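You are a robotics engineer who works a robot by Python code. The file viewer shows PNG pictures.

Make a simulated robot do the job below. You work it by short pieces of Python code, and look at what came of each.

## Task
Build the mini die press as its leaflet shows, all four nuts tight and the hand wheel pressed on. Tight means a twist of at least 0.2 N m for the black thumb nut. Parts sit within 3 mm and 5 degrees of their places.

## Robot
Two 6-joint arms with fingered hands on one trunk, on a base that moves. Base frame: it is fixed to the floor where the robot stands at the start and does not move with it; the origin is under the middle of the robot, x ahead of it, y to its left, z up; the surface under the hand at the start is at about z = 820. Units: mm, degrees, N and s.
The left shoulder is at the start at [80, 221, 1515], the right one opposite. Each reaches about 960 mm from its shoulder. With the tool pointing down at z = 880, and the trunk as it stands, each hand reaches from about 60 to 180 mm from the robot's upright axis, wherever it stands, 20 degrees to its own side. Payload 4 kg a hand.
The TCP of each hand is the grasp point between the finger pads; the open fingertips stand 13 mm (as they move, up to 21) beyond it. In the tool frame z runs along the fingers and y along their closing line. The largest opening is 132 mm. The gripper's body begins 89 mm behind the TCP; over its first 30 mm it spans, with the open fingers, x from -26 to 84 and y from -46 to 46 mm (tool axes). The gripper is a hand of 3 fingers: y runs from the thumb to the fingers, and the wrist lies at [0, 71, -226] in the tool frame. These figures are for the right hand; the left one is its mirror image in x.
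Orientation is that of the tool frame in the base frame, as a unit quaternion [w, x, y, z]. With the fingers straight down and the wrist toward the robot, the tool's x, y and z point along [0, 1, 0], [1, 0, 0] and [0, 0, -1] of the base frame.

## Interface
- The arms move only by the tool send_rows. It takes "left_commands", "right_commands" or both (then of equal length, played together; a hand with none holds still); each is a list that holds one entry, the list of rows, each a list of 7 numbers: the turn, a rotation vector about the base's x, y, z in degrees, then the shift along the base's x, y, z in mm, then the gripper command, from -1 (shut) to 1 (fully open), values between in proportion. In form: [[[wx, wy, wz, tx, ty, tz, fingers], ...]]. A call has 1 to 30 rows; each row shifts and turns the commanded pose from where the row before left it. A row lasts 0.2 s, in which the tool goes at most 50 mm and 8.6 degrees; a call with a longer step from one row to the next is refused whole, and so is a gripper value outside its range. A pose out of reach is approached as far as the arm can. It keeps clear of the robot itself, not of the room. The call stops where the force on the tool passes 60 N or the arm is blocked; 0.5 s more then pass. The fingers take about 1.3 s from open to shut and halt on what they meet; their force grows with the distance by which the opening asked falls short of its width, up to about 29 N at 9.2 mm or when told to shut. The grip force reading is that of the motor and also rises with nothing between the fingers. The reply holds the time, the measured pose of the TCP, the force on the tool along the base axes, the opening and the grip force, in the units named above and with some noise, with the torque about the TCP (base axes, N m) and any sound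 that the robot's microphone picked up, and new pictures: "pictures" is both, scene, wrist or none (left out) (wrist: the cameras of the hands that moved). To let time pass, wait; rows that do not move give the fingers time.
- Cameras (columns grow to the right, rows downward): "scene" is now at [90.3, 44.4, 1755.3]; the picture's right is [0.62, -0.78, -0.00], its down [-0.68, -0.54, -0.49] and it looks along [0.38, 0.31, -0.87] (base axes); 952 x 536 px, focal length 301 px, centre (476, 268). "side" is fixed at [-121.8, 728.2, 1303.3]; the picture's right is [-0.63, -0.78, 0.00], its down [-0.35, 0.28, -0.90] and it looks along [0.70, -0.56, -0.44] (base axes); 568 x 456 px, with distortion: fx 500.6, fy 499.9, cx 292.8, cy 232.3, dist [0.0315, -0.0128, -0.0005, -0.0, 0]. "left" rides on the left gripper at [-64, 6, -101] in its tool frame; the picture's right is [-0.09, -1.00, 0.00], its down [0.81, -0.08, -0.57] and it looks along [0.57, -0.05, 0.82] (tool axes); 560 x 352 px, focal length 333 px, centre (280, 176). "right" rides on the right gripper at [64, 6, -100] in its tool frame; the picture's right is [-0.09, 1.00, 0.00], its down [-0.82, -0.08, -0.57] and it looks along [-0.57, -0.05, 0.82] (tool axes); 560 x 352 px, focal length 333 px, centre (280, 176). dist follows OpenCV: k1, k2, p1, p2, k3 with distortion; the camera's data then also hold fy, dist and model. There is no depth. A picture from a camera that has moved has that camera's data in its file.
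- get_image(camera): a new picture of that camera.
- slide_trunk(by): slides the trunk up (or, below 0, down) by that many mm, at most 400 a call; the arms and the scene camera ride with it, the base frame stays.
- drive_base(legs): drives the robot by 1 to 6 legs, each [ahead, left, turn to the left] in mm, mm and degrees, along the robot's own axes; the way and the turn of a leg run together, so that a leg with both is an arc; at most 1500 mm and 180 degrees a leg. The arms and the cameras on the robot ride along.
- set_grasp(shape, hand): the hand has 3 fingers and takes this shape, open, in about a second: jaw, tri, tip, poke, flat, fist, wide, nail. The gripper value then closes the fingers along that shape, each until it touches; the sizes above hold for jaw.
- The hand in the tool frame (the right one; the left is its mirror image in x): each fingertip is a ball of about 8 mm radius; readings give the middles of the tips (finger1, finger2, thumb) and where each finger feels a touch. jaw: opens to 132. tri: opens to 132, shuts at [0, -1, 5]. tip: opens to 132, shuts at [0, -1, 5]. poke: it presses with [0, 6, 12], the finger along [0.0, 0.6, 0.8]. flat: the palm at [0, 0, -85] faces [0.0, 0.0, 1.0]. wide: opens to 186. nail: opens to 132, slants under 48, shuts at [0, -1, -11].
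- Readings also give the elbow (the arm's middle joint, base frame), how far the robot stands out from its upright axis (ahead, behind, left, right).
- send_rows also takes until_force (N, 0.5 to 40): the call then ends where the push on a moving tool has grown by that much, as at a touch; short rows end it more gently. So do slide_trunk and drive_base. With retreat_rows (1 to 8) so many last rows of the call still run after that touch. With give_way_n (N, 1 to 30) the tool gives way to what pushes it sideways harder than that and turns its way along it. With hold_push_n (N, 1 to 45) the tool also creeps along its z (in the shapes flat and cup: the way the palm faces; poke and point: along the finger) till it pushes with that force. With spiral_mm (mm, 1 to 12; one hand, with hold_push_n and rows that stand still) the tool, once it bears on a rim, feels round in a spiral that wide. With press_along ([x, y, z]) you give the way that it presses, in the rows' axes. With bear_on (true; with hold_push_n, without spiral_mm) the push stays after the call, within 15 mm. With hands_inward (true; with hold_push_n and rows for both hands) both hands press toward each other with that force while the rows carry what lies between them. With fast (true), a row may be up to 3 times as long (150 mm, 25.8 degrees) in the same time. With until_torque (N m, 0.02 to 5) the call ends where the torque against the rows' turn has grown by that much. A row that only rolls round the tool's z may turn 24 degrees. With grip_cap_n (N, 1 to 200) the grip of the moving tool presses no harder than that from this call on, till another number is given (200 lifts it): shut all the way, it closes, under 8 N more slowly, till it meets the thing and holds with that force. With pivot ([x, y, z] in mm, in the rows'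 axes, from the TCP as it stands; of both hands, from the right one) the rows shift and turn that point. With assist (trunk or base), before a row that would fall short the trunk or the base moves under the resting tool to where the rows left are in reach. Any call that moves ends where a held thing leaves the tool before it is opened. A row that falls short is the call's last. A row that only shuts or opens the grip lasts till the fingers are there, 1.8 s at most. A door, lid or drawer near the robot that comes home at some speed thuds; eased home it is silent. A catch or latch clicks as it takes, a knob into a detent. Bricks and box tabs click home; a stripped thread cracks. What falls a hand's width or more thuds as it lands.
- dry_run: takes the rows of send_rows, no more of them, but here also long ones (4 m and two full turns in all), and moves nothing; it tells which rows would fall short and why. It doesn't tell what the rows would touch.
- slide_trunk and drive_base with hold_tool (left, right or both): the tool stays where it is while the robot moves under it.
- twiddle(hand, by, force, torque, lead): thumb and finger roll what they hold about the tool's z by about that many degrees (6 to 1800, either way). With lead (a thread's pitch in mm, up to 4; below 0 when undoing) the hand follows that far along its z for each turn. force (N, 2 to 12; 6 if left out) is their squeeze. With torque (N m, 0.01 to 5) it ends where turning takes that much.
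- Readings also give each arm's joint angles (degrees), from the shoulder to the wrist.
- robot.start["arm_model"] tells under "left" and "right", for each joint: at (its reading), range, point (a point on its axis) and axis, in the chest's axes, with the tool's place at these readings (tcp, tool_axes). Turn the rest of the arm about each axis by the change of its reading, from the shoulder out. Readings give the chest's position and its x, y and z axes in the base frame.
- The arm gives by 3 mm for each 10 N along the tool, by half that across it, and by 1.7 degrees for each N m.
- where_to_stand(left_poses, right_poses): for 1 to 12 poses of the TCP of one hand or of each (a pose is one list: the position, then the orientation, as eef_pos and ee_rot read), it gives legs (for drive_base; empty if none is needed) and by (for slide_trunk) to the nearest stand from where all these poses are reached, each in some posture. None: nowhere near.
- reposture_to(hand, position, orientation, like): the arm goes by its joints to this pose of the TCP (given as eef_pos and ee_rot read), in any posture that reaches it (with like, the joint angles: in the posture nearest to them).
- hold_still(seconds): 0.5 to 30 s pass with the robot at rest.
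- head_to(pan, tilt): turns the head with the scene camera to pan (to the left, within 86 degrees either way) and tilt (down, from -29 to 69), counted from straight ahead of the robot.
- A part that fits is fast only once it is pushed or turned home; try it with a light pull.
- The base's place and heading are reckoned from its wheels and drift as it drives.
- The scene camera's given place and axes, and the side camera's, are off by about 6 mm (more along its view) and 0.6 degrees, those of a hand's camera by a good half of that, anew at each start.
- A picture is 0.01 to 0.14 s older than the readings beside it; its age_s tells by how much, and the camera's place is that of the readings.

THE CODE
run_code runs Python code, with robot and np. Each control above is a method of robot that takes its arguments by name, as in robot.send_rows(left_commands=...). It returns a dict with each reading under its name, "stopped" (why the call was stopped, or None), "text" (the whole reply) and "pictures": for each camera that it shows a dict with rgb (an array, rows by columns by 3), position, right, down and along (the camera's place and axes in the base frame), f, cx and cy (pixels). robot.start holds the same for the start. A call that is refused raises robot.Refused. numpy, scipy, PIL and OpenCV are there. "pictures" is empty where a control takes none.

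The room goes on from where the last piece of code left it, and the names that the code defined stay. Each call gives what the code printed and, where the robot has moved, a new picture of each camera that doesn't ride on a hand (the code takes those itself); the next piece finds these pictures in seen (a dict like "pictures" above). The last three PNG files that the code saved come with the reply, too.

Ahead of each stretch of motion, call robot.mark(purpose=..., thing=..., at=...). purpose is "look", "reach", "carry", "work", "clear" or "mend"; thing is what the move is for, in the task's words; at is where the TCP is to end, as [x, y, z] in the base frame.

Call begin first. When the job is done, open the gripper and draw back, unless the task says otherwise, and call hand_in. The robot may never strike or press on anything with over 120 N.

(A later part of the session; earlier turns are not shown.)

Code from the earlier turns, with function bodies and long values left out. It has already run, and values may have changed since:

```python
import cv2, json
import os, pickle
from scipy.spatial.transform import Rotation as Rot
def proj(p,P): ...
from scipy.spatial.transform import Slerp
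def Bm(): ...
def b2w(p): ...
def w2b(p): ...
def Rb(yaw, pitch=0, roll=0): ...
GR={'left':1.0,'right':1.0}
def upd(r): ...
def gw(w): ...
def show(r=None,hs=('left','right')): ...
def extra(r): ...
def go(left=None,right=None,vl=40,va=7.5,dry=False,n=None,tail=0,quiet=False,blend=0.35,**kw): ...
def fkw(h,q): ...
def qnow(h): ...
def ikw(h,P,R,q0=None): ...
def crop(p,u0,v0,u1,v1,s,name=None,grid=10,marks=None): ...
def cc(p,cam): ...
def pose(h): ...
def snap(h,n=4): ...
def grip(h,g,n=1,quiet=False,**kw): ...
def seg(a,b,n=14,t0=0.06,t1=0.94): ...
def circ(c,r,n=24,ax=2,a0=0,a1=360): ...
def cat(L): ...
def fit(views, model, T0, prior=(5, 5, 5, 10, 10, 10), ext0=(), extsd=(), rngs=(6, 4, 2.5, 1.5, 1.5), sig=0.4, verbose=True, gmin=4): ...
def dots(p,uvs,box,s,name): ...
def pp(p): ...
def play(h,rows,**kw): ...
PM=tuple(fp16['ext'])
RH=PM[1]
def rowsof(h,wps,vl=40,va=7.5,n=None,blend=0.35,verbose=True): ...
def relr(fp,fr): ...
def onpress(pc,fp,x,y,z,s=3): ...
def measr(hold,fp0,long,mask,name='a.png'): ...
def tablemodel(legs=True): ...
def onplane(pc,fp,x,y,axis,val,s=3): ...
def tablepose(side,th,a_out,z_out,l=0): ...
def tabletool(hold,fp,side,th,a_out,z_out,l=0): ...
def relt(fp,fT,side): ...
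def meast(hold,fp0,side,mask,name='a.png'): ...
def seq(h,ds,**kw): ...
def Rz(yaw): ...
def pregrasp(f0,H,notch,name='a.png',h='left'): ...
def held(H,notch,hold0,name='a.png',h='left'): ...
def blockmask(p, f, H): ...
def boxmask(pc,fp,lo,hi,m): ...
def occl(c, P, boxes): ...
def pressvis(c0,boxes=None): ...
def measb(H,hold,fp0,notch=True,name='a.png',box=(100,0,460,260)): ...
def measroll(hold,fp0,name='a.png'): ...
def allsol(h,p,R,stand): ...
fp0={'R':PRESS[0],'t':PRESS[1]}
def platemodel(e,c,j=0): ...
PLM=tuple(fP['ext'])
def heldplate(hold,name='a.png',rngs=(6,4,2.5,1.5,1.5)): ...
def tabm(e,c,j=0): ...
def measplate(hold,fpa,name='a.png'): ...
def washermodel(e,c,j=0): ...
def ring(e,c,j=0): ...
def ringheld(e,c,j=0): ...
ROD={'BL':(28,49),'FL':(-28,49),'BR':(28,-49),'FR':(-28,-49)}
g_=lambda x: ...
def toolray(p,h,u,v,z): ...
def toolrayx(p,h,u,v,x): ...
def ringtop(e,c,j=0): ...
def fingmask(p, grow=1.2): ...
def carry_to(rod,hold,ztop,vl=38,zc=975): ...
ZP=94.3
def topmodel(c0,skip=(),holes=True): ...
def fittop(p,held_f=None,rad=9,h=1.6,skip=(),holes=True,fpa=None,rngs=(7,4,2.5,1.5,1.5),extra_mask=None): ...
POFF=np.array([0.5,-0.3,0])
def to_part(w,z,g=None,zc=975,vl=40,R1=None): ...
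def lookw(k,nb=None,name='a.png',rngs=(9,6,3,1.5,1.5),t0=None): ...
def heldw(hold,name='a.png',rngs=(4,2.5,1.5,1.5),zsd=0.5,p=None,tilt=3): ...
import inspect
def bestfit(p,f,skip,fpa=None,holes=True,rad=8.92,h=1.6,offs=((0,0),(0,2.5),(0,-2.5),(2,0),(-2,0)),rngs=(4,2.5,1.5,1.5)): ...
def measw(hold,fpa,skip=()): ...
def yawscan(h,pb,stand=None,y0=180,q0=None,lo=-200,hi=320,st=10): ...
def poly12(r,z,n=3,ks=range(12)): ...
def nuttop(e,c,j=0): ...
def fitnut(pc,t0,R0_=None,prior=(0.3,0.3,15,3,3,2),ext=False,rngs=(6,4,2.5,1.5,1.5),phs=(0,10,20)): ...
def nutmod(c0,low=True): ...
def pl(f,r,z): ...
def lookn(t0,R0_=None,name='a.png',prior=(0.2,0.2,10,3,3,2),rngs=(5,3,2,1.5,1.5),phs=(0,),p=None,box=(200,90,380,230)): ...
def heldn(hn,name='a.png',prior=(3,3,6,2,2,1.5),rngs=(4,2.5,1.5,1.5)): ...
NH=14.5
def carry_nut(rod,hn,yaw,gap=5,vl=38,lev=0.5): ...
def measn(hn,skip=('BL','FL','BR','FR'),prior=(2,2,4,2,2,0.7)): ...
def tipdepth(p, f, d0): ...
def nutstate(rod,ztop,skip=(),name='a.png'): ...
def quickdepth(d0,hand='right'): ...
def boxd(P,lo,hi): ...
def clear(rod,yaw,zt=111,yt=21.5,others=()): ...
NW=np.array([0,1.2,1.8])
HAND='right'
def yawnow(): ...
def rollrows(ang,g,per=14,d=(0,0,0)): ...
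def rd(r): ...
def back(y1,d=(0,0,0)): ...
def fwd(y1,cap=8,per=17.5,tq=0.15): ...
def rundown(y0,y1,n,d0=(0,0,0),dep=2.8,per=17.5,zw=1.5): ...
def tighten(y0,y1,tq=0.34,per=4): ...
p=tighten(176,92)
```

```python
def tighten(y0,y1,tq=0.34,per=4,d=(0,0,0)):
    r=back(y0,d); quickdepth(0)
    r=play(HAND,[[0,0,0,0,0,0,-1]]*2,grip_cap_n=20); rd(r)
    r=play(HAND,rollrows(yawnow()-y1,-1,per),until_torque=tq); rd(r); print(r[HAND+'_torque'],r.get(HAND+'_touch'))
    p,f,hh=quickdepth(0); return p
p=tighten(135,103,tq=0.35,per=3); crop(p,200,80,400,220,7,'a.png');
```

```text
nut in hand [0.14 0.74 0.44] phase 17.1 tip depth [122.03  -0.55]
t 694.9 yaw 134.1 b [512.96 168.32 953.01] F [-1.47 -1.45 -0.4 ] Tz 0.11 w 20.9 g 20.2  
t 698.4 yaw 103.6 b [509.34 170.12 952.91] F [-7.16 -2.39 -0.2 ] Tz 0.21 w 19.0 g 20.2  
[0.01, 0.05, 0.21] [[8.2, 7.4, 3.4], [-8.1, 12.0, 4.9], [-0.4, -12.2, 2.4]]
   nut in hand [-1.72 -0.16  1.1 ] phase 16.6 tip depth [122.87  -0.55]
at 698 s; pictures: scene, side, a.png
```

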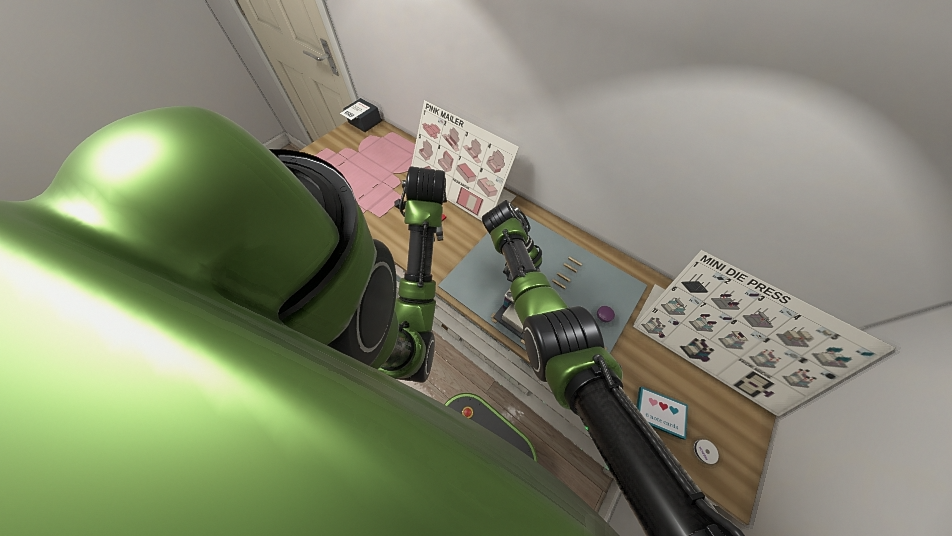

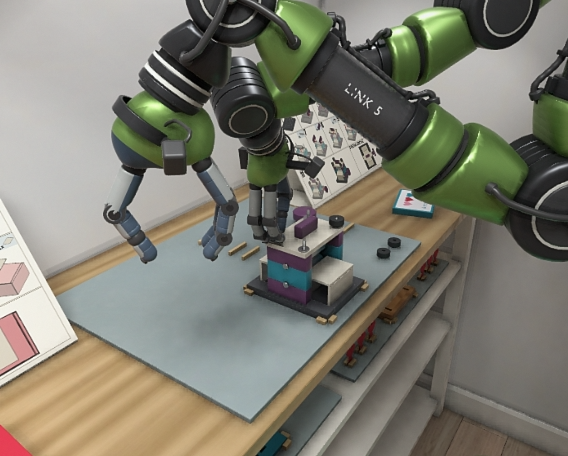

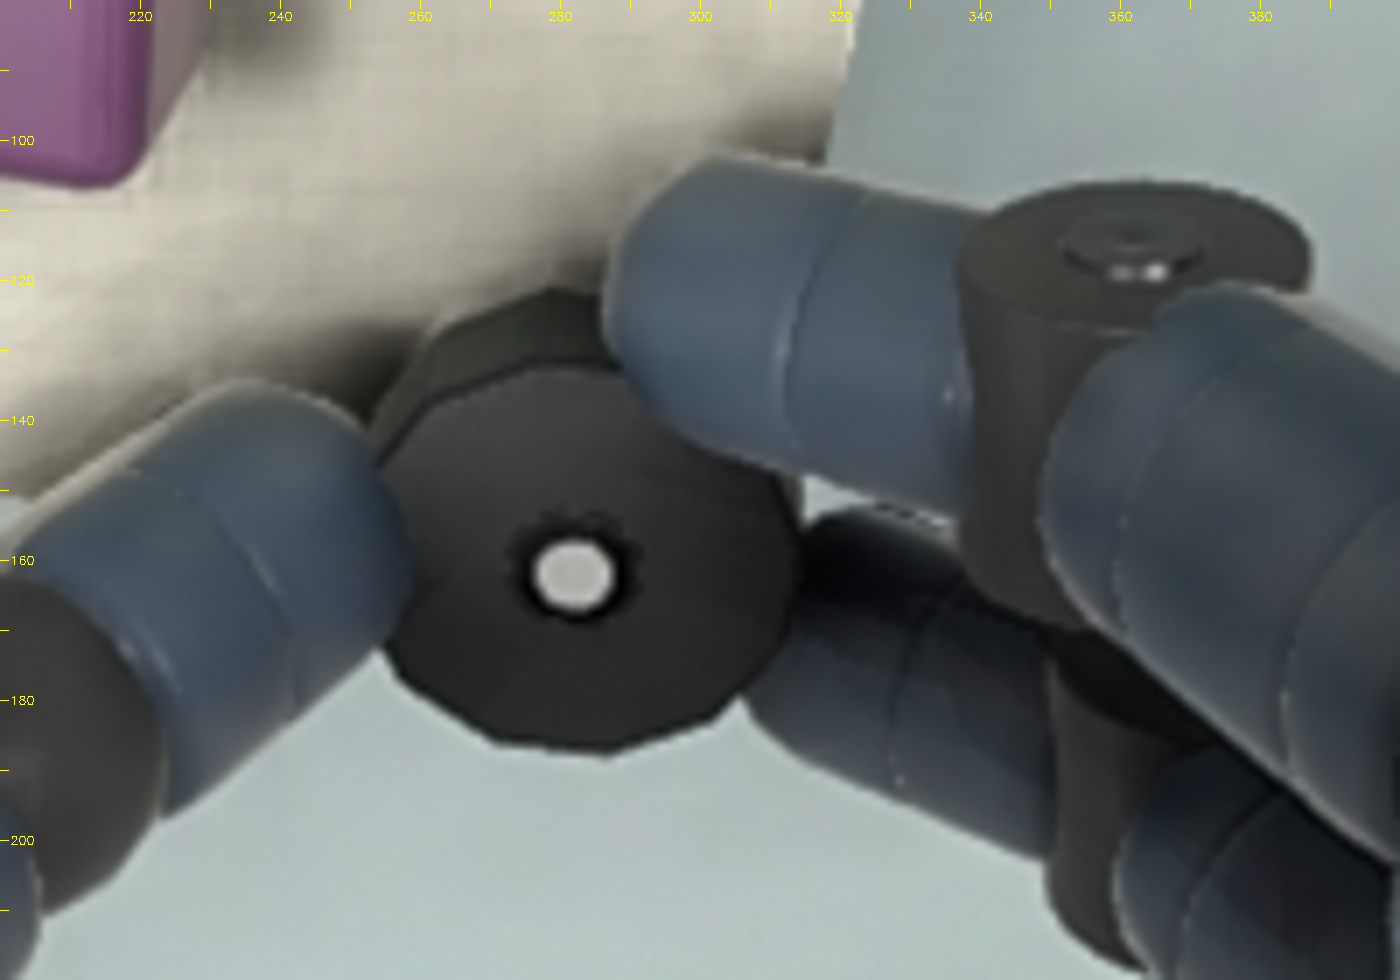

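```python
import textwrap
SRC={}
for n in['fingmask','fittop','lookn','heldn','tipdepth','quickdepth','carry_nut']:
    s=inspect.getsource(globals()[n]); SRC[n]=s
    s=s.replace("go(right=wp,","go(**{HAND:wp},").replace("'right'","HAND").replace("quickdepth(d0,hand=HAND)","quickdepth(d0)")
    if n=='fittop': s=s.replace("s=2.6).astype(np.uint8)","s=2.6).astype(np.uint8)[:,::(1 if HAND=='right' else -1)]")
    exec(s,globals())
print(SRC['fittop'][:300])
# plan: right to its waiting place, left to the near-left nut
Pr,Rr=pose('right'); Pl,Rl=pose('left'); br=w2b(Pr); bl=w2b(Pl)
wn=np.array([420.9,-55.3,842.5]); RL1=Rb(195); PgL=b2w(wn)-RL1@NW
wr=[(Pr+[0,0,34],Rr),(b2w([515,60,995]),Rb(135)),(b2w([540,-330,980]),Rb(150))]
wl=[(b2w([432,200,1030]),Rb(212),gw(30)),(b2w([423,10,975]),RL1),(PgL+[0,0,60],RL1),(PgL+[0,0,21],RL1)]
rr,Sr,m=rowsof('right',wr,vl=45); g0=GR['left']; rl,Sl,m=rowsof('left',wl,vl=45)
def links(h,S):
    q=qnow(h); out=[]
    for P,R,g in S:
        q,ok=ikw(h,P,R,q); p_,r_,pts=fkw(h,q); pts=np.vstack([pts,P]); out.append(np.vstack([np.linspace(pts[i],pts[i+1],8) for i in range(1,len(pts)-1)]))
    return out
from scipy.spatial.distance import cdist
Lr=links('right',Sr); Ll=links('left',Sl); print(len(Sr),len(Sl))
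for lag in(0,3,5):
    n=max(len(Lr),len(Ll)+lag); print(lag,[round(cdist(Lr[min(i,len(Lr)-1)],Ll[min(max(i-lag,0),len(Ll)-1)]).min()) for i in range(n)])
q=qnow('left')
for P,R,g in Sl+[(b2w([421.6,-107.5,844]),Rb(195),0)]: q,ok=ikw('left',P,R,q)
pts=np.vstack([fkw('left',q)[2],b2w([421.6,-107.5,844])]); print(q.round(),[w2b(x).round().tolist() for x in pts]); print(cdist(np.vstack([np.linspace(pts[i],pts[i+1],8) for i in range(1,len(pts)-1)]),Lr[-1]).min())
```

```text
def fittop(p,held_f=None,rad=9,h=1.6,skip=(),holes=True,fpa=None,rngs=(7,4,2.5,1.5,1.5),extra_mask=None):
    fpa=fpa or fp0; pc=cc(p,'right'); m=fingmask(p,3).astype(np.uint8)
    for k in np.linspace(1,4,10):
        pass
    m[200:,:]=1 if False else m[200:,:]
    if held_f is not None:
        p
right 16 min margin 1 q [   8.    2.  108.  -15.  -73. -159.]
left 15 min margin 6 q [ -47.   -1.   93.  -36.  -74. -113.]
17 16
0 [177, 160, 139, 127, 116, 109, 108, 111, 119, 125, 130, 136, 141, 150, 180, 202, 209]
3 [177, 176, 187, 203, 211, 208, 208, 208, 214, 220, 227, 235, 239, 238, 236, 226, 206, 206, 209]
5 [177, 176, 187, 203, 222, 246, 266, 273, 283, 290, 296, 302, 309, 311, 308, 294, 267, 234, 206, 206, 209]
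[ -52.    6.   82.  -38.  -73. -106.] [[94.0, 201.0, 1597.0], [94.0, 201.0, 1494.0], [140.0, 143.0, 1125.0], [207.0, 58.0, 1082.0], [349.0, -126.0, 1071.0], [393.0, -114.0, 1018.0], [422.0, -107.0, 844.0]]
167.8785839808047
at 698 s; pictures: none, as the robot has not moved
```

```python
wr=[(Pr+[0,0,34],Rb(118)),(b2w([515,60,995]),Rb(140)),(b2w([540,-330,980]),Rb(150))]
GRr=GR['right']; GR['right']=gw(30); GR['left']=1
rr,Sr,m=rowsof('right',wr,vl=45); rl,Sl,m=rowsof('left',wl,vl=45); GR['right']=GRr; GR['left']=g0
lag=3; rl=[[0,0,0,0,0,0,gw(80)]]*lag+rl; rl=[r_[:6]+[min(r_[6],gw(80))] for r_ in rl]+[[0,0,0,0,0,0,gw(30)]]; rr=rr+[[0,0,0,0,0,0,gw(30)]]*(len(rl)-len(rr))
print([round(r_[6],2) for r_ in rl]); print([w2b(s[0]).round().tolist() for s in Sl])
print(robot.dry_run(left_commands=[rl],right_commands=[rr])['text'])
rl2=rl+[[0,0,0,*map(float,b2w([0,-26,0])),gw(30)]]*2+[[0,0,0,0,0,-20,gw(30)]]
print(robot.dry_run(left_commands=[rl2],right_commands=[rr+rr[-1:]*3])['text'])
```

```text
right 16 min margin 6 q [   8.    2.  108.  -15.  -73. -159.]
left 15 min margin 6 q [ -47.   -1.   93.  -36.  -74. -113.]
[0.21, 0.21, 0.21, 0.21, 0.21, 0.21, 0.03, -0.25, -0.53, -0.55, -0.55, -0.55, -0.55, -0.55, -0.55, -0.55, -0.55, -0.55, -0.55]
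[[439.0, 427.0, 1063.0], [439.0, 409.0, 1060.0], [437.0, 368.0, 1054.0], [436.0, 326.0, 1048.0], [435.0, 285.0, 1042.0], [433.0, 244.0, 1036.0], [432.0, 203.0, 1028.0], [430.0, 163.0, 1019.0], [428.0, 122.0, 1008.0], [426.0, 82.0, 996.0], [425.0, 42.0, 984.0], [423.0, 6.0, 967.0], [423.0, -24.0, 939.0], [422.0, -51.0, 907.0], [422.0, -55.0, 878.0], [422.0, -55.0, 865.0]]
every row is in reach
left fingertips at the last pose, as now bent (base frame): [[388.0, 62.0, 861.0], [400.0, 41.0, 861.0], [446.0, 83.0, 862.0]]
right fingertips at the last pose, as now bent (base frame): [[600.0, -175.0, 976.0], [601.0, -150.0, 975.0], [631.0, -170.0, 977.0]]
every row is in reach
left fingertips at the last pose, as now bent (base frame): [[402.0, 12.0, 841.0], [415.0, -9.0, 841.0], [461.0, 33.0, 842.0]]
right fingertips at the last pose, as now bent (base frame): [[600.0, -175.0, 976.0], [601.0, -150.0, 975.0], [631.0, -170.0, 977.0]]
at 698 s; pictures: scene, side
```

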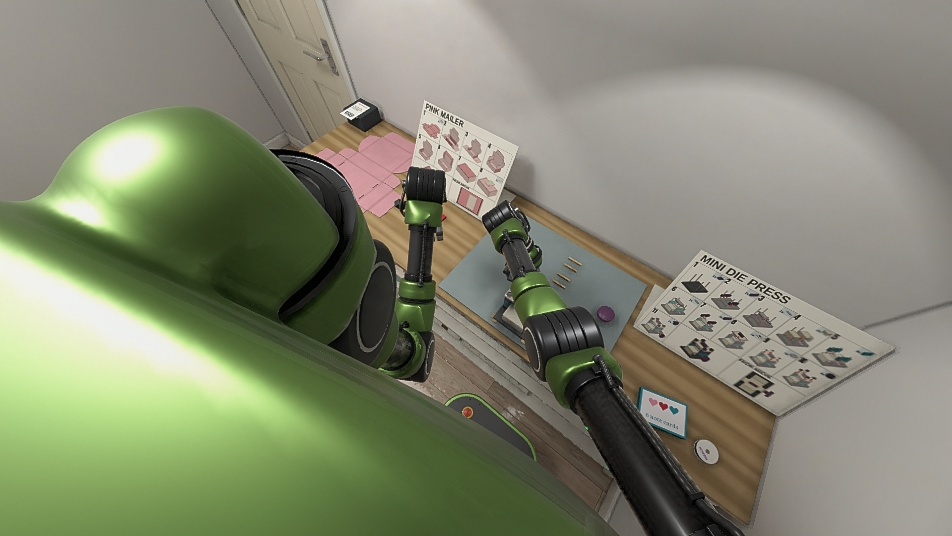

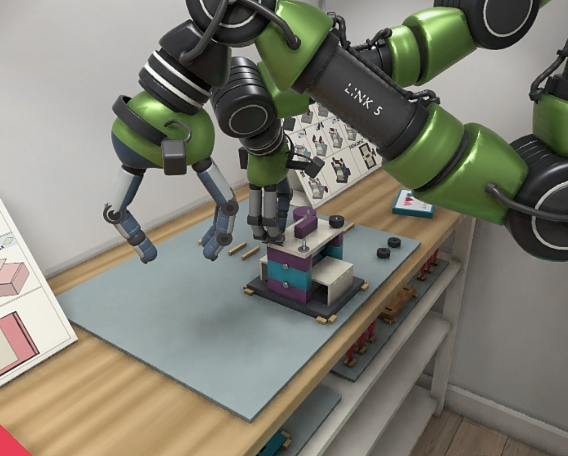

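```python
robot.mark(purpose='clear',thing='second thumb nut',at=[float(x) for x in b2w([540,-330,980])])
grip('right',gw(30),quiet=True)
Pr,Rr=pose('right'); wr=[(Pr+[0,0,34],Rb(118)),(b2w([515,60,995]),Rb(140)),(b2w([540,-330,980]),Rb(150))]
rr,Sr,m=rowsof('right',wr,vl=45); rl,Sl,m=rowsof('left',wl,vl=45)
rl=[[0,0,0,0,0,0,GR['left']]]*3+rl+[[0,0,0,0,0,0,gw(30)]]; rr=rr+[[0,0,0,0,0,0,gw(30)]]*(len(rl)-len(rr))
robot.mark(purpose='reach',thing='third thumb nut',at=[float(x) for x in PgL])
r=upd(robot.send_rows(left_commands=[rl],right_commands=[rr])); GR['left']=GR['right']=gw(30); show(r); extra(r)
HAND='left'
p,f,hh=lookn(b2w(wn),phs=(0,10,20),rngs=(9,5,2,1.5,1.5),box=(180,60,360,200))
```

```text
right 16 min margin 6 q [   7.    2.  108.  -15.  -73. -158.]
left 15 min margin 6 q [ -47.   -1.   93.  -36.  -74. -113.]
left b [420.7  -53.84 866.49] yaw -164.7 z [0.005, 0.002, -1.0] F [-0.25 -0.14 -0.1 ] T [-0.   -0.01  0.  ] w 29.0 g 0.0 q [-47, -2, 94, -37, -74, -113]
right b [ 542.71 -328.55  980.51] yaw 150.1 z [-0.003, 0.006, -1.0] F [-0.01  0.32 -0.8 ] T [-0.02 -0.02  0.01] w 28.6 g 0.0 q [7, 3, 108, -14, -74, -158]
  | left joints allow a turn about the tool's z of: [40.0, -70.0]
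  | right joints allow a turn about the tool's z of: [80.0, -10.0]
fit n 64 med 0.17 inl 0.86 x [ 0.05 -0.01 -0.27  0.73 -0.58  0.71] sd [0.21 0.2  1.29 0.09 0.2  0.37]
nut [421.63 -55.88 843.21] in hand [ 2.24 -0.23 23.28] normal [-0. -0.  1.] phase 29.7
at 706 s; pictures: scene, side, a.png
```

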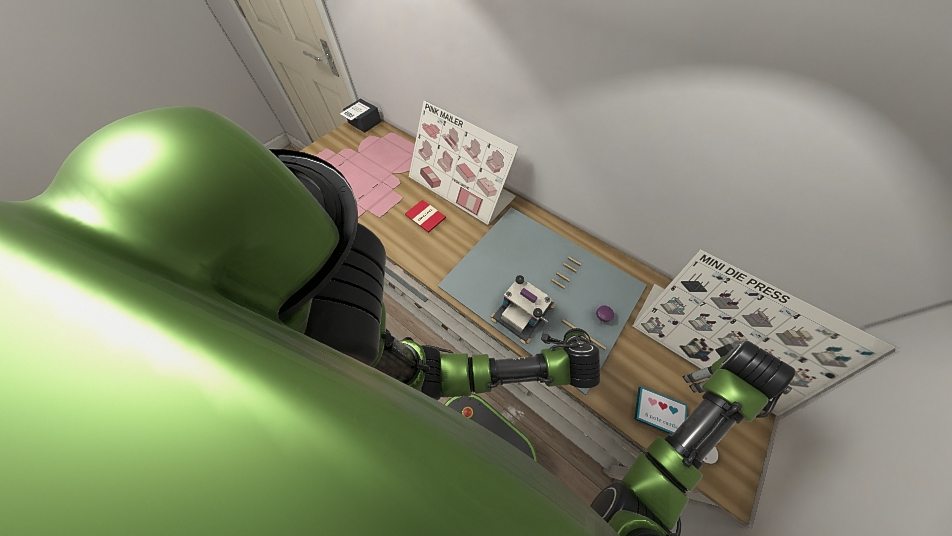

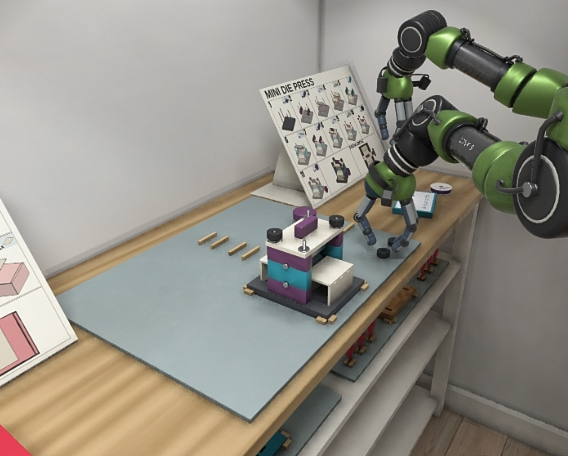

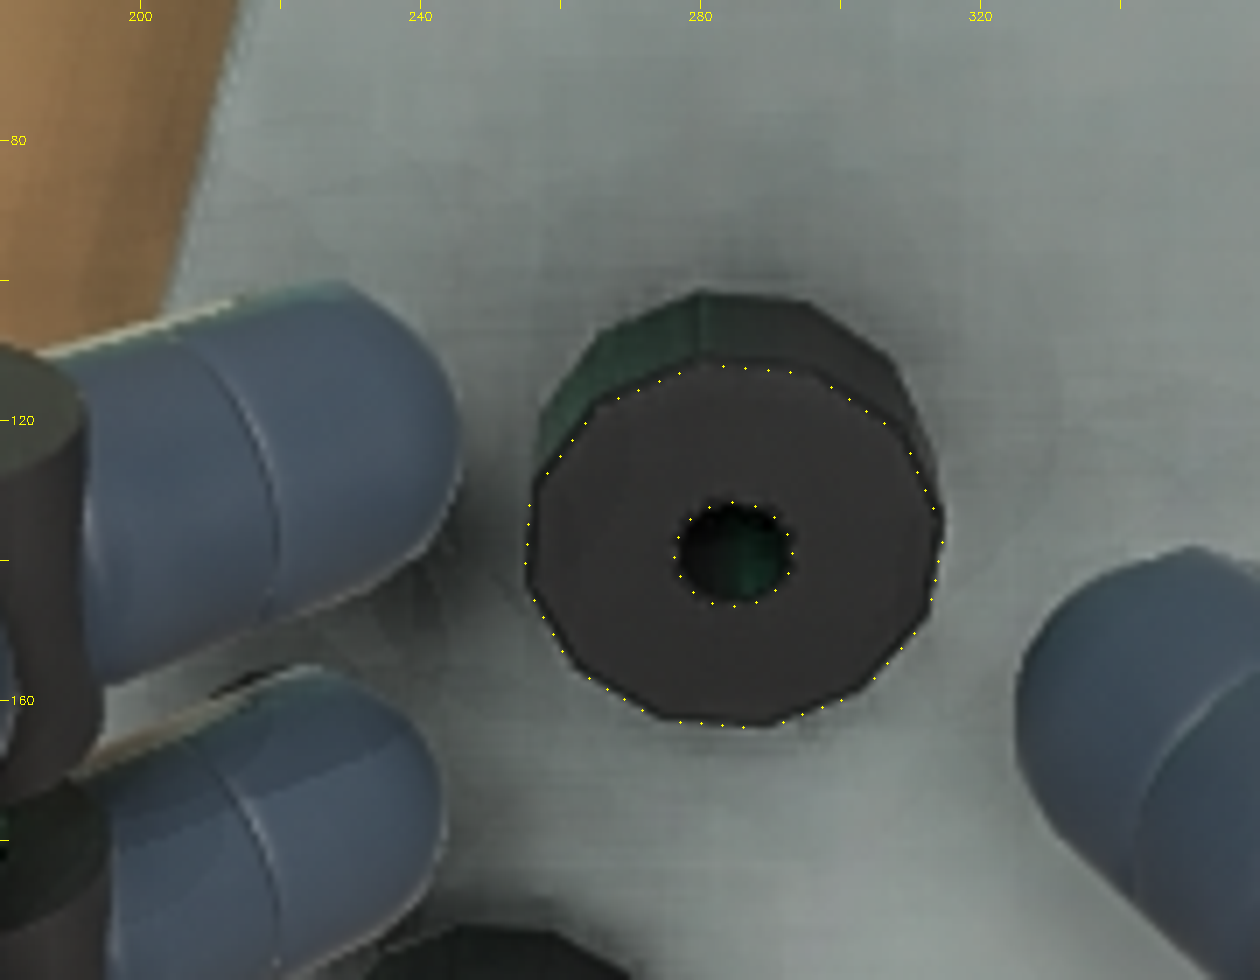

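```python
def downto(p,hh,k=0.6,dzx=0.8):
    d=w2b(p['R']@(hh[1]-NW)); print(d); d=d*[k,k,1]+[0,0,dzx]
    dxy=d*[1,1,0]; dz=d*[0,0,1]
    seq(HAND,[dxy*0.6+dz*0.25,dxy*0.4+dz*0.3,dz*0.25,dz*0.13,dz*0.07,[0,0,0]])
downto(p,hh)
p,f,hh=lookn(f['t'],f['R'],box=(190,90,370,230))
```

```text
[  2.08  -1.74 -21.47]
left b [422.97 -53.97 844.91] yaw -164.9 z [0.005, 0.002, -1.0] F [ 0.67 -0.2   0.5 ] T [ 0.01  0.02 -0.01] w 29.0 g 0.0 q [-47, -1, 90, -37, -71, -111]
  | left joints allow a turn about the tool's z of: [40.0, -80.0]
fit n 64 med 0.19 inl 0.88 x [ 0.05 -0.02  0.9  -0.61  0.46 -0.58] sd [0.2  0.19 1.22 0.08 0.18 0.29]
nut [421.02 -55.42 842.63] in hand [0.9  2.27 2.27] normal [-0. -0.  1.] phase 0.6
at 708 s; pictures: scene, side, a.png
```

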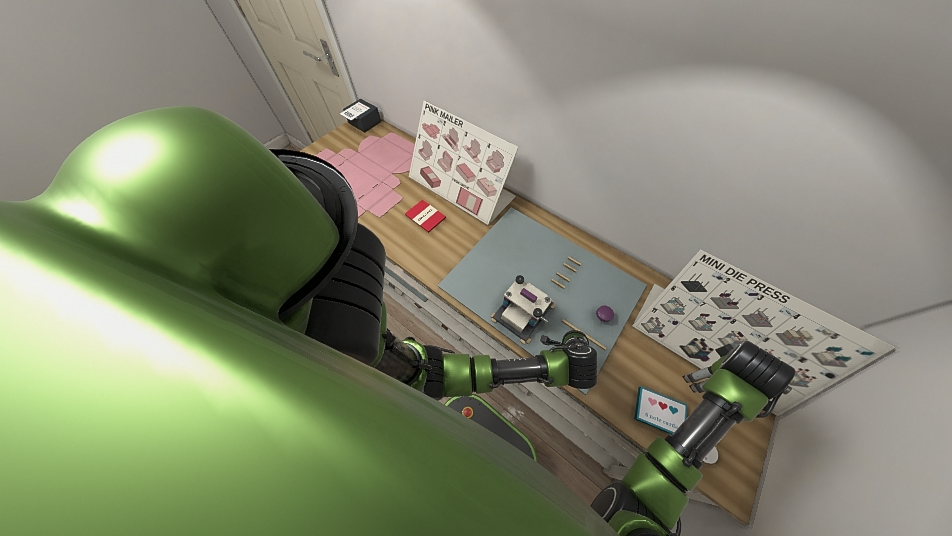

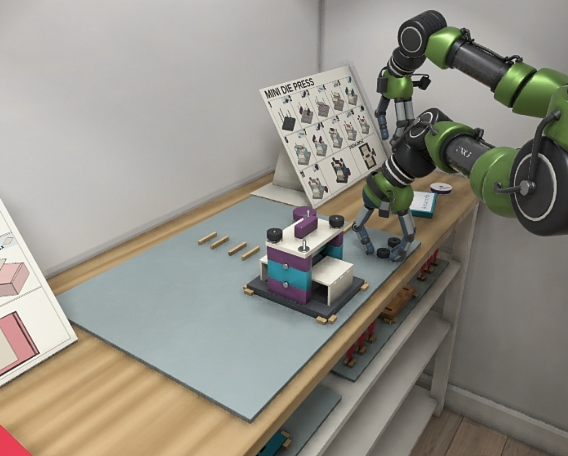

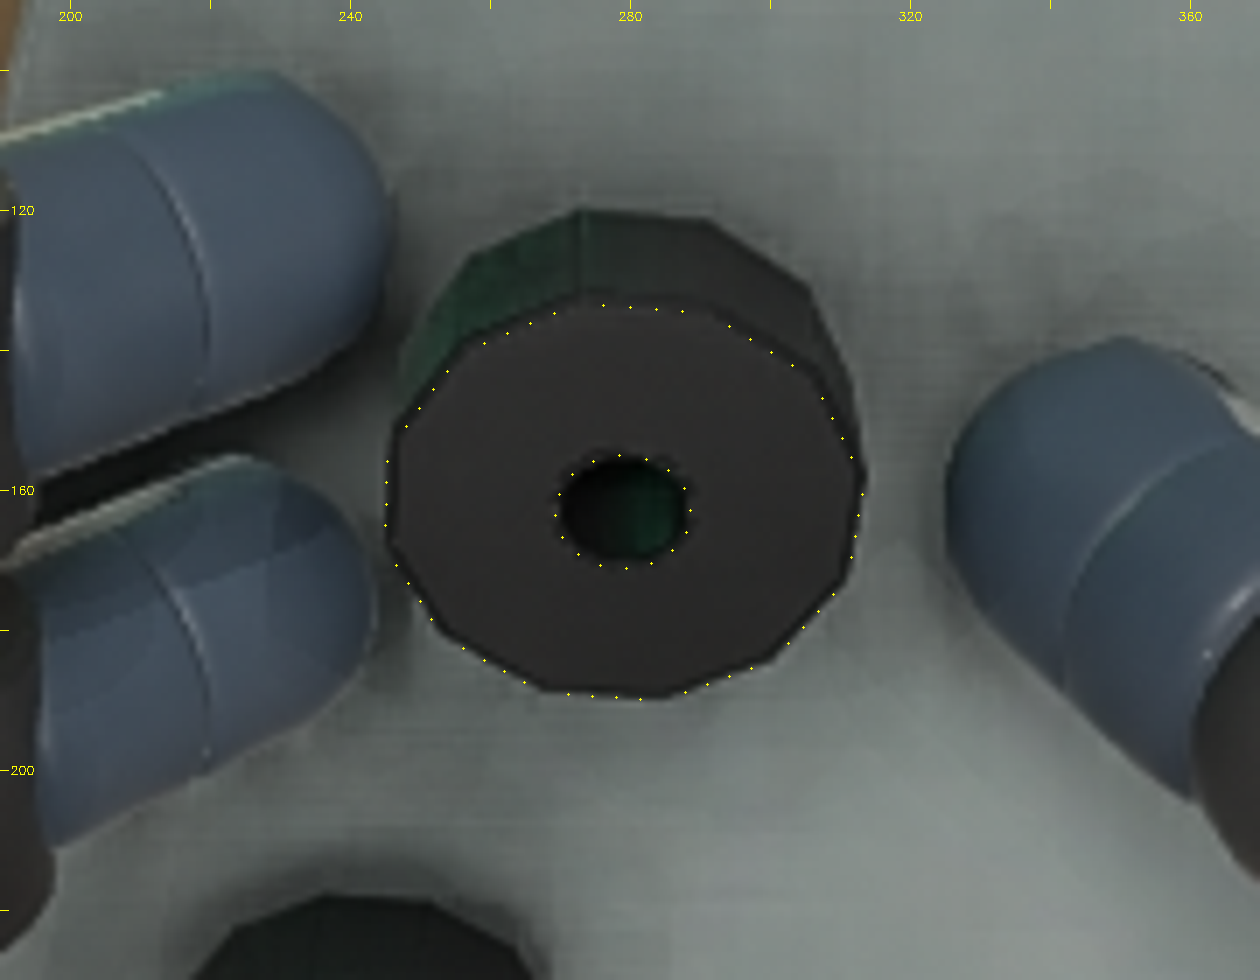

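```python
r=grip(HAND,-1,n=1,grip_cap_n=8)
p,f,hn=lookn(p['P']+p['R']@(hh[1]*[0.7,0.5,1]),f['R'],prior=(2,2,10,3,3,1),box=(190,90,370,230),name='b.png')
if 13<r[HAND+'_gripper_width']<21 and f['R'][2,2]>0.995 and hn[1][2]<3.5:
    robot.mark(purpose='carry',thing='third thumb nut onto the front-left rod',at=[float(x) for x in pp([*ROD['FL'],RH+4])])
    carry_nut('FL',hn,250,gap=5.5,lev=0.3)
    p,fp,f,hn,t=measn(hn,skip=('FR','BL','FL'),prior=(2,2,6,2,2,1))
```

```text
left b [422.76 -53.79 844.59] yaw -164.9 z [0.004, 0.002, -1.0] F [-0.14  0.25  0.  ] T [-0.   -0.01  0.02] w 16.0 g 6.0 q [-47, -1, 90, -37, -71, -111]
  | left_touch: [[-8.0, 9.1, 5.3], [8.1, 11.6, 5.5], [0.7, -11.2, 4.7]]
  | left joints allow a turn about the tool's z of: [40.0, -80.0]
[[-11.9, 13.9, 5.2], [12.1, 16.0, 6.3], [-0.5, -17.9, 3.7]]
fit n 44 med 0.24 inl 0.89 x [ 0.3  -2.83 -0.38  0.   -1.16 -1.29] sd [0.89 1.15 1.86 0.23 0.52 0.91]
nut [422.06 -56.02 841.34] in hand [1.97 1.27 3.24] normal [-0.05 -0.01  1.  ] phase 0.2
left 14 min margin -2 q [ -15.   -5.  115.  -40. -103. -107.]
[[423.0, -54.0, 845.0], [423.0, -53.0, 859.0], [424.0, -44.0, 876.0], [425.0, -35.0, 893.0], [427.0, -26.0, 911.0], [428.0, -17.0, 928.0], [429.0, -8.0, 945.0], [430.0, 1.0, 963.0], [432.0, 14.0, 978.0], [435.0, 36.0, 987.0], [439.0, 68.0, 989.0], [444.0, 104.0, 989.0], [449.0, 140.0, 989.0], [452.0, 164.0, 984.0], [453.0, 171.0, 975.0]]
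Traceback (most recent call last):
  File "code241", line 5, in <module>
    carry_nut('FL',hn,250,gap=5.5,lev=0.3)
    ~~~~~~~~~^^^^^^^^^^^^^^^^^^^^^^^^^^^^^
AssertionError
at 709 s; pictures: scene, side, b.png
```

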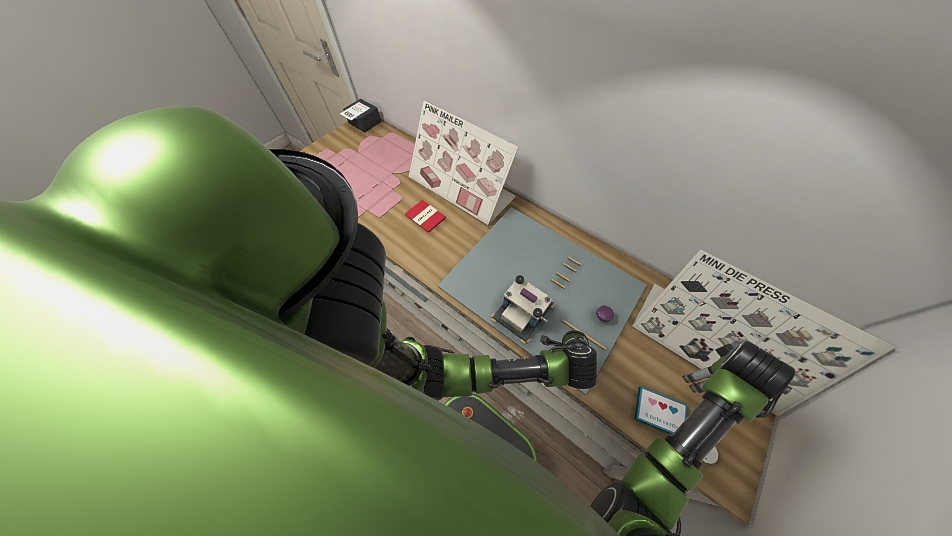

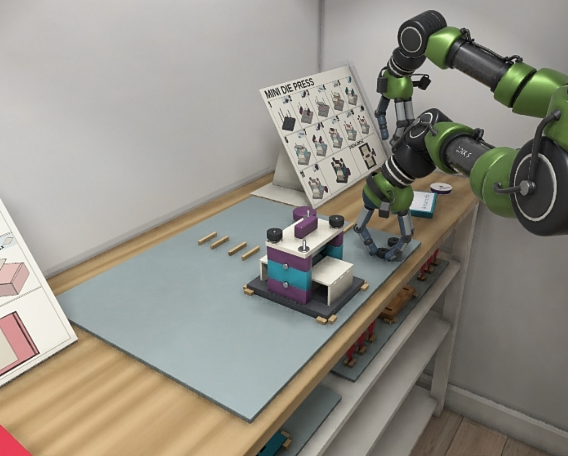

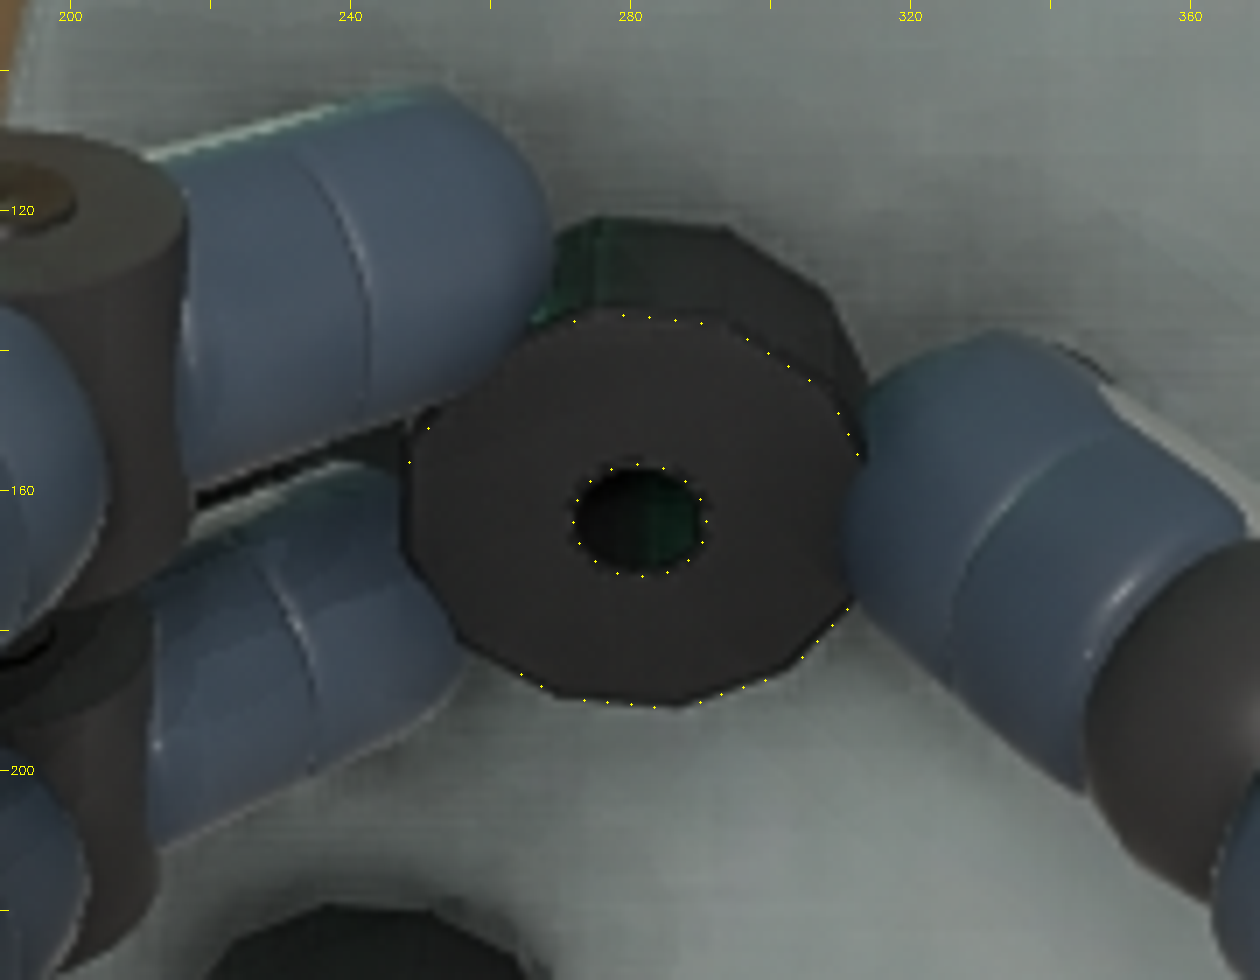

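```python
def carry_nut(rod,hn,yaw,gap=5,vl=38,lev=0.5):
    R1=Rb(yaw); n=R1@hn[0][:,2]; ax=np.cross(n,[0,0,1]); R1=Rot.from_rotvec(ax*lev).as_matrix()@R1
    Pt=pp([*ROD[rod],RH+NH+gap])-R1@hn[1]; P,R=pose(HAND); b=w2b(P); t=w2b(Pt)
    zc=t[2]+(7 if rod[1]=='R' else 12)
    u=(t-b)[:2]; L=np.linalg.norm(u); u/=L; s1=(25-b[1])/u[1]; sl=Slerp([0,1],Rot.from_matrix([R,R1]))
    wp=[(P+[0,0,12],R),(b2w([*(b[:2]+u*max(s1-10,5)),zc]),sl(0.55).as_matrix()),(b2w([*(t[:2]-u*12),zc]),sl(0.95).as_matrix()),(Pt,R1)]
    rows,S,m=rowsof(HAND,wp,vl=vl); print([w2b(s[0]).round().tolist() for s in S]); assert m>2
    return go(**{HAND:wp},vl=vl,tail=1)
carry_nut('FL',hn,252,gap=5.5,lev=0.3)
p,fp,f,hn,t=measn(hn,skip=('FR','BL','FL'),prior=(2,2,6,2,2,1)); os.remove('b.png')
```

```text
left 11 min margin 10 q [ -15.   -4.  115.  -41. -104. -105.]
[[423.0, -54.0, 845.0], [423.0, -52.0, 860.0], [425.0, -37.0, 889.0], [427.0, -22.0, 918.0], [429.0, -7.0, 946.0], [432.0, 12.0, 970.0], [435.0, 38.0, 984.0], [439.0, 70.0, 987.0], [444.0, 105.0, 987.0], [449.0, 139.0, 987.0], [452.0, 163.0, 983.0], [453.0, 171.0, 975.0]]
left b [452.2  168.56 977.  ] yaw -108.1 z [-0.007, -0.014, -1.0] F [ 0.36 -0.21  0.5 ] T [ 0.    0.01 -0.04] w 15.4 g 8.0 q [-15, -4, 115, -41, -105, -105]
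  | left_touch: [[-7.5, 9.1, 5.1], [8.2, 12.2, 5.1], [0.9, -10.7, 3.6]]
  | left joints allow a turn about the tool's z of: [70.0, -10.0]
fit n 42 med 0.14 inl 0.86 x [-0.77  0.37 -0.76 -0.18  0.25  0.7 ] sd [0.94 0.8  1.45 0.2  0.54 0.92]
nut [453.35 166.66 974.47] in hand [1.68 1.41 2.55] normal [-0.02 -0.01  1.  ] phase 26.3
fit n 60 med 0.18 inl 0.82 x [ 0.   -0.01 -0.39 -3.77  0.55  5.12] sd [0.14 0.15 0.1  0.4  0.27 0.3 ]
press [478.63 123.05 847.12]
nut top in press [-25.57  43.44 127.35] bottom [-25.26  43.65 112.85]
at 712 s; pictures: scene, side, a.png
```

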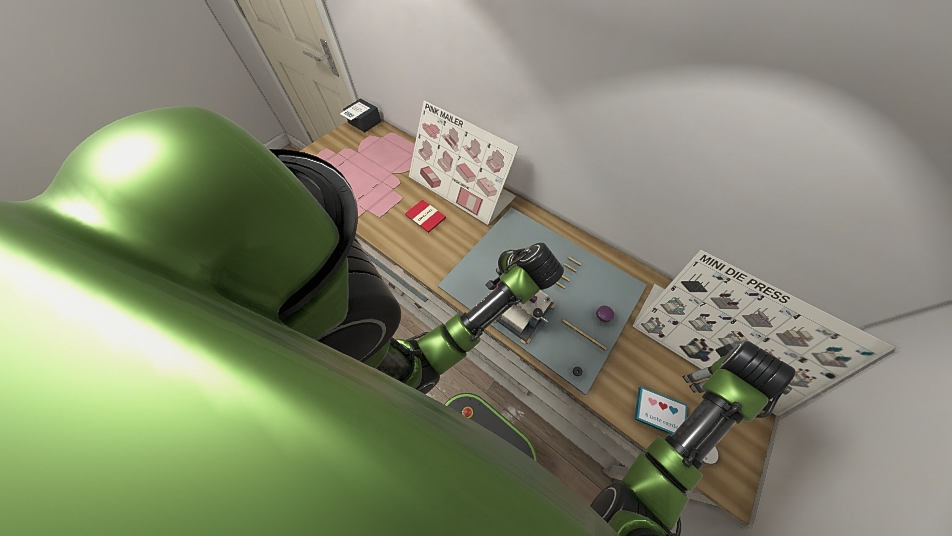

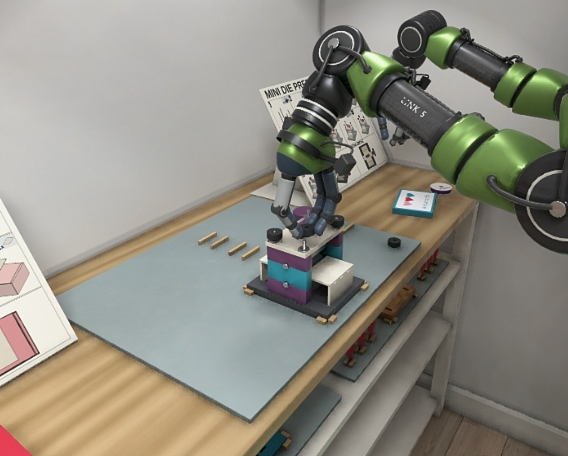

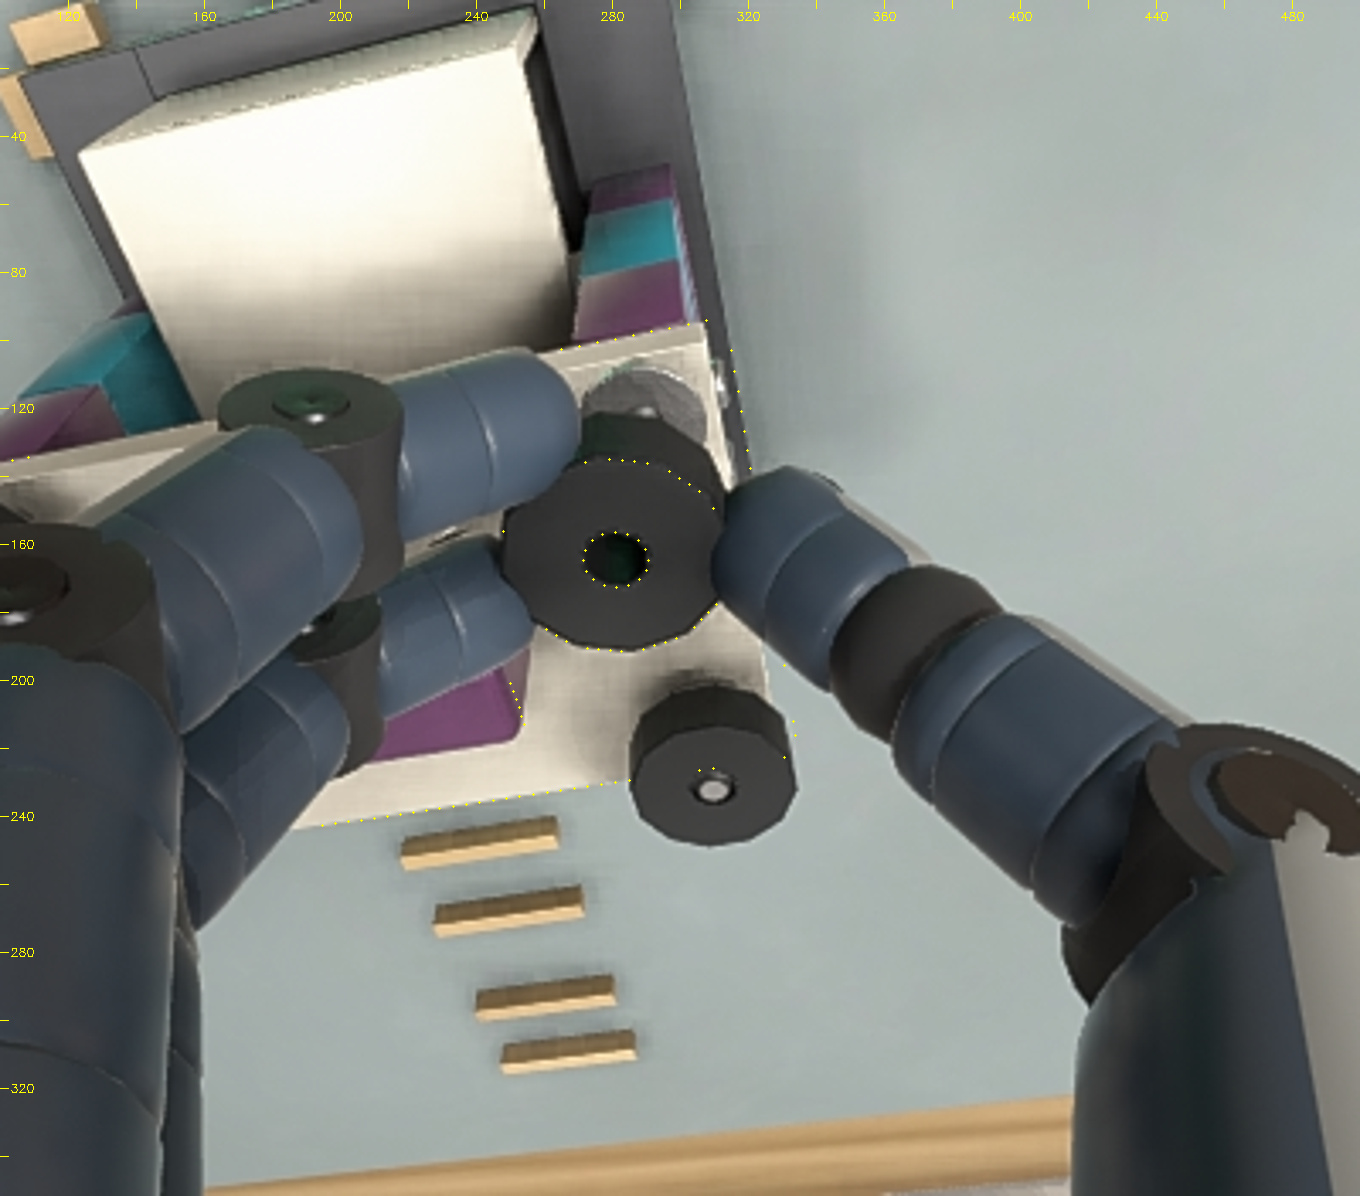

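```python
print(PM)
DONE=['FR','BL']; PT=8.0
def topmodel2(c0,skip=()):
    A,L,r,hw_,hl,hh=PLM; E=[]; o=POFF+[0,0,ZP]; ba,bl=PM[5],PM[6]
    for s in(-1,1):
        E+=[seg(o+[s*A,-L,0],o+[s*A,L,0],50,0.02,0.98),seg(o+[-A,s*L,0],o+[A,s*L,0],30,0.03,0.97)]
        if s*c0[0]>A+15: E.append(seg(o+[s*A,-L,-PT],o+[s*A,L,-PT],50,0.02,0.98))
        if s*c0[1]>L+15: E.append(seg(o+[-A,s*L,-PT],o+[A,s*L,-PT],30,0.03,0.97))
        if s*c0[0]<ba-10: E.append(seg([s*ba,-bl,0],[s*ba,bl,0],24))
        if s*c0[1]<bl+5: E.append(seg([-ba,s*bl,0],[ba,s*bl,0],30))
    bx=[(o+[-hw_+0.5,-hl+1,0.3],o+[hw_-0.5,hl-1,hh-1]),(o+[-A+0.6,-L+0.6,-PT+0.5],o+[A-0.6,L-0.6,-0.5]),((17,-39.5,0.5),(71,39.5,40.5)),((-71,-39.5,0.5),(-17,39.5,40.5)),((-38,-57,0.5),(38,57,85))]
    for k,(x,y) in ROD.items():
        an=np.degrees(np.arctan2(c0[1]-y,c0[0]-x))
        if k in DONE: E+=[circ([x,y,RH],2.05,20),circ([x,y,RH-0.8],12.7,24,2,an+100,an+260)]; bx.append(((x-12,y-12,99),(x+12,y+12,108)))
        elif k not in skip: E.append(circ([x,y,RH],2.1,8,2,an+180-60,an+180+75))
    P,D=cat(E); k=~occl(c0,P,bx); P=P[k]; D=D[k]
    return lambda e,c,j=0:(P,D)
def handmask(p,held=None):
    pc=cc(p,HAND); m=np.zeros((352,560),np.uint8)
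    for i,t in enumerate(p['tips']):
        s=1 if i<2 else -1; pts=[t,t+[0,s*13,-16],t+[0,s*30,-40],t+[0,s*26,-85]]
        for (A,B),r in zip(zip(pts[:-1],pts[1:]),(9.5,11.5,14)):
            for W in np.linspace(A,B,14):
                W=p['P']+p['R']@W; z=(W-pc['position'])@pc['along']
                if z<15: continue
                c=proj(pc,W); cv2.circle(m,(int(c[0]),int(c[1])),int(pc['f']*r/z+1),1,-1)
    if held is not None:
        pts=np.vstack([circ([0,0,z],13.6,24)[0] for z in(0,-10)])@held['R'].T+held['t']; cv2.fillConvexPoly(m,cv2.convexHull(proj(pc,pts).round().astype(np.int32)),1)
    return m>0
def bestfit2(p,f,skip,fpa=None,offs=((0,0,0),(0,2.5,0),(0,-2.5,0),(2.5,0,0),(-2.5,0,0),(0,0,2.5),(0,0,-2.5))):
    import io,contextlib,re
    fpa=fpa or fp0; best=None; pc=cc(p,HAND); pc['mask']=handmask(p,f); M=topmodel2(fpa['R'].T@(pc['position']-fpa['t']),skip)
    for o in offs:
        s=io.StringIO()
        with contextlib.redirect_stdout(s): g=fit([pc],M,(fpa['R'],fpa['t']+b2w(o)),prior=(0.2,0.2,0.6,3,3,3),rngs=(4,2.5,1.5,1.5))
        m=re.search(r'fit n (\d+) med ([\d.]+) inl ([\d.]+)',s.getvalue()); sc=int(m[1])*float(m[3])-10*np.abs(g['x'][:2]).sum()
        if best is None or sc>best[0]: best=(sc,g,s.getvalue())
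    print(best[2].strip(),'press',w2b(best[1]['t'])); return best[1]
def measn(hn,skip=(),prior=(2,2,4,2,2,0.7)):
    p,f,hh=heldn(hn,None,prior=prior); fp=bestfit2(p,f,skip)
    t=fp['R'].T@(f['t']-fp['t']); n=fp['R'].T@f['R'][:,2]; print('nut top in press',t,'bottom',t-n*NH)
    dots(p,fp['uv']+f['uv'],(60,0,460,352),3.4,'a.png')
    return p,fp,f,hh,t
p,fp,f,hn,t=measn(hn,skip=('FL',))
```

```text
(np.float64(2.8315946862723647), np.float64(110.25036516702305), np.float64(17.1950644629587), np.float64(70.6184628318832), np.float64(38.81718180505085), np.float64(80.26788277328596), np.float64(62.76428077346495), np.float64(94.88342495241183))
fit n 41 med 0.14 inl 0.85 x [ 0.08  0.06 -0.09 -0.03  0.06  0.1 ] sd [0.66 0.79 1.42 0.15 0.33 0.59]
nut [453.28 166.67 974.57] in hand [1.62 1.42 2.45] normal [-0.02 -0.01  1.  ] phase 26.2
fit n 135 med 0.2 inl 0.92 x [-0.06  0.62 -0.37 -0.02  2.36  0.52] sd [0.06 0.14 0.07 0.25 0.08 0.12] press [482.38 119.86 842.52]
nut top in press [-30.83  46.47 131.77] bottom [-30.39  46.69 117.28]
at 712 s; pictures: a.png
```

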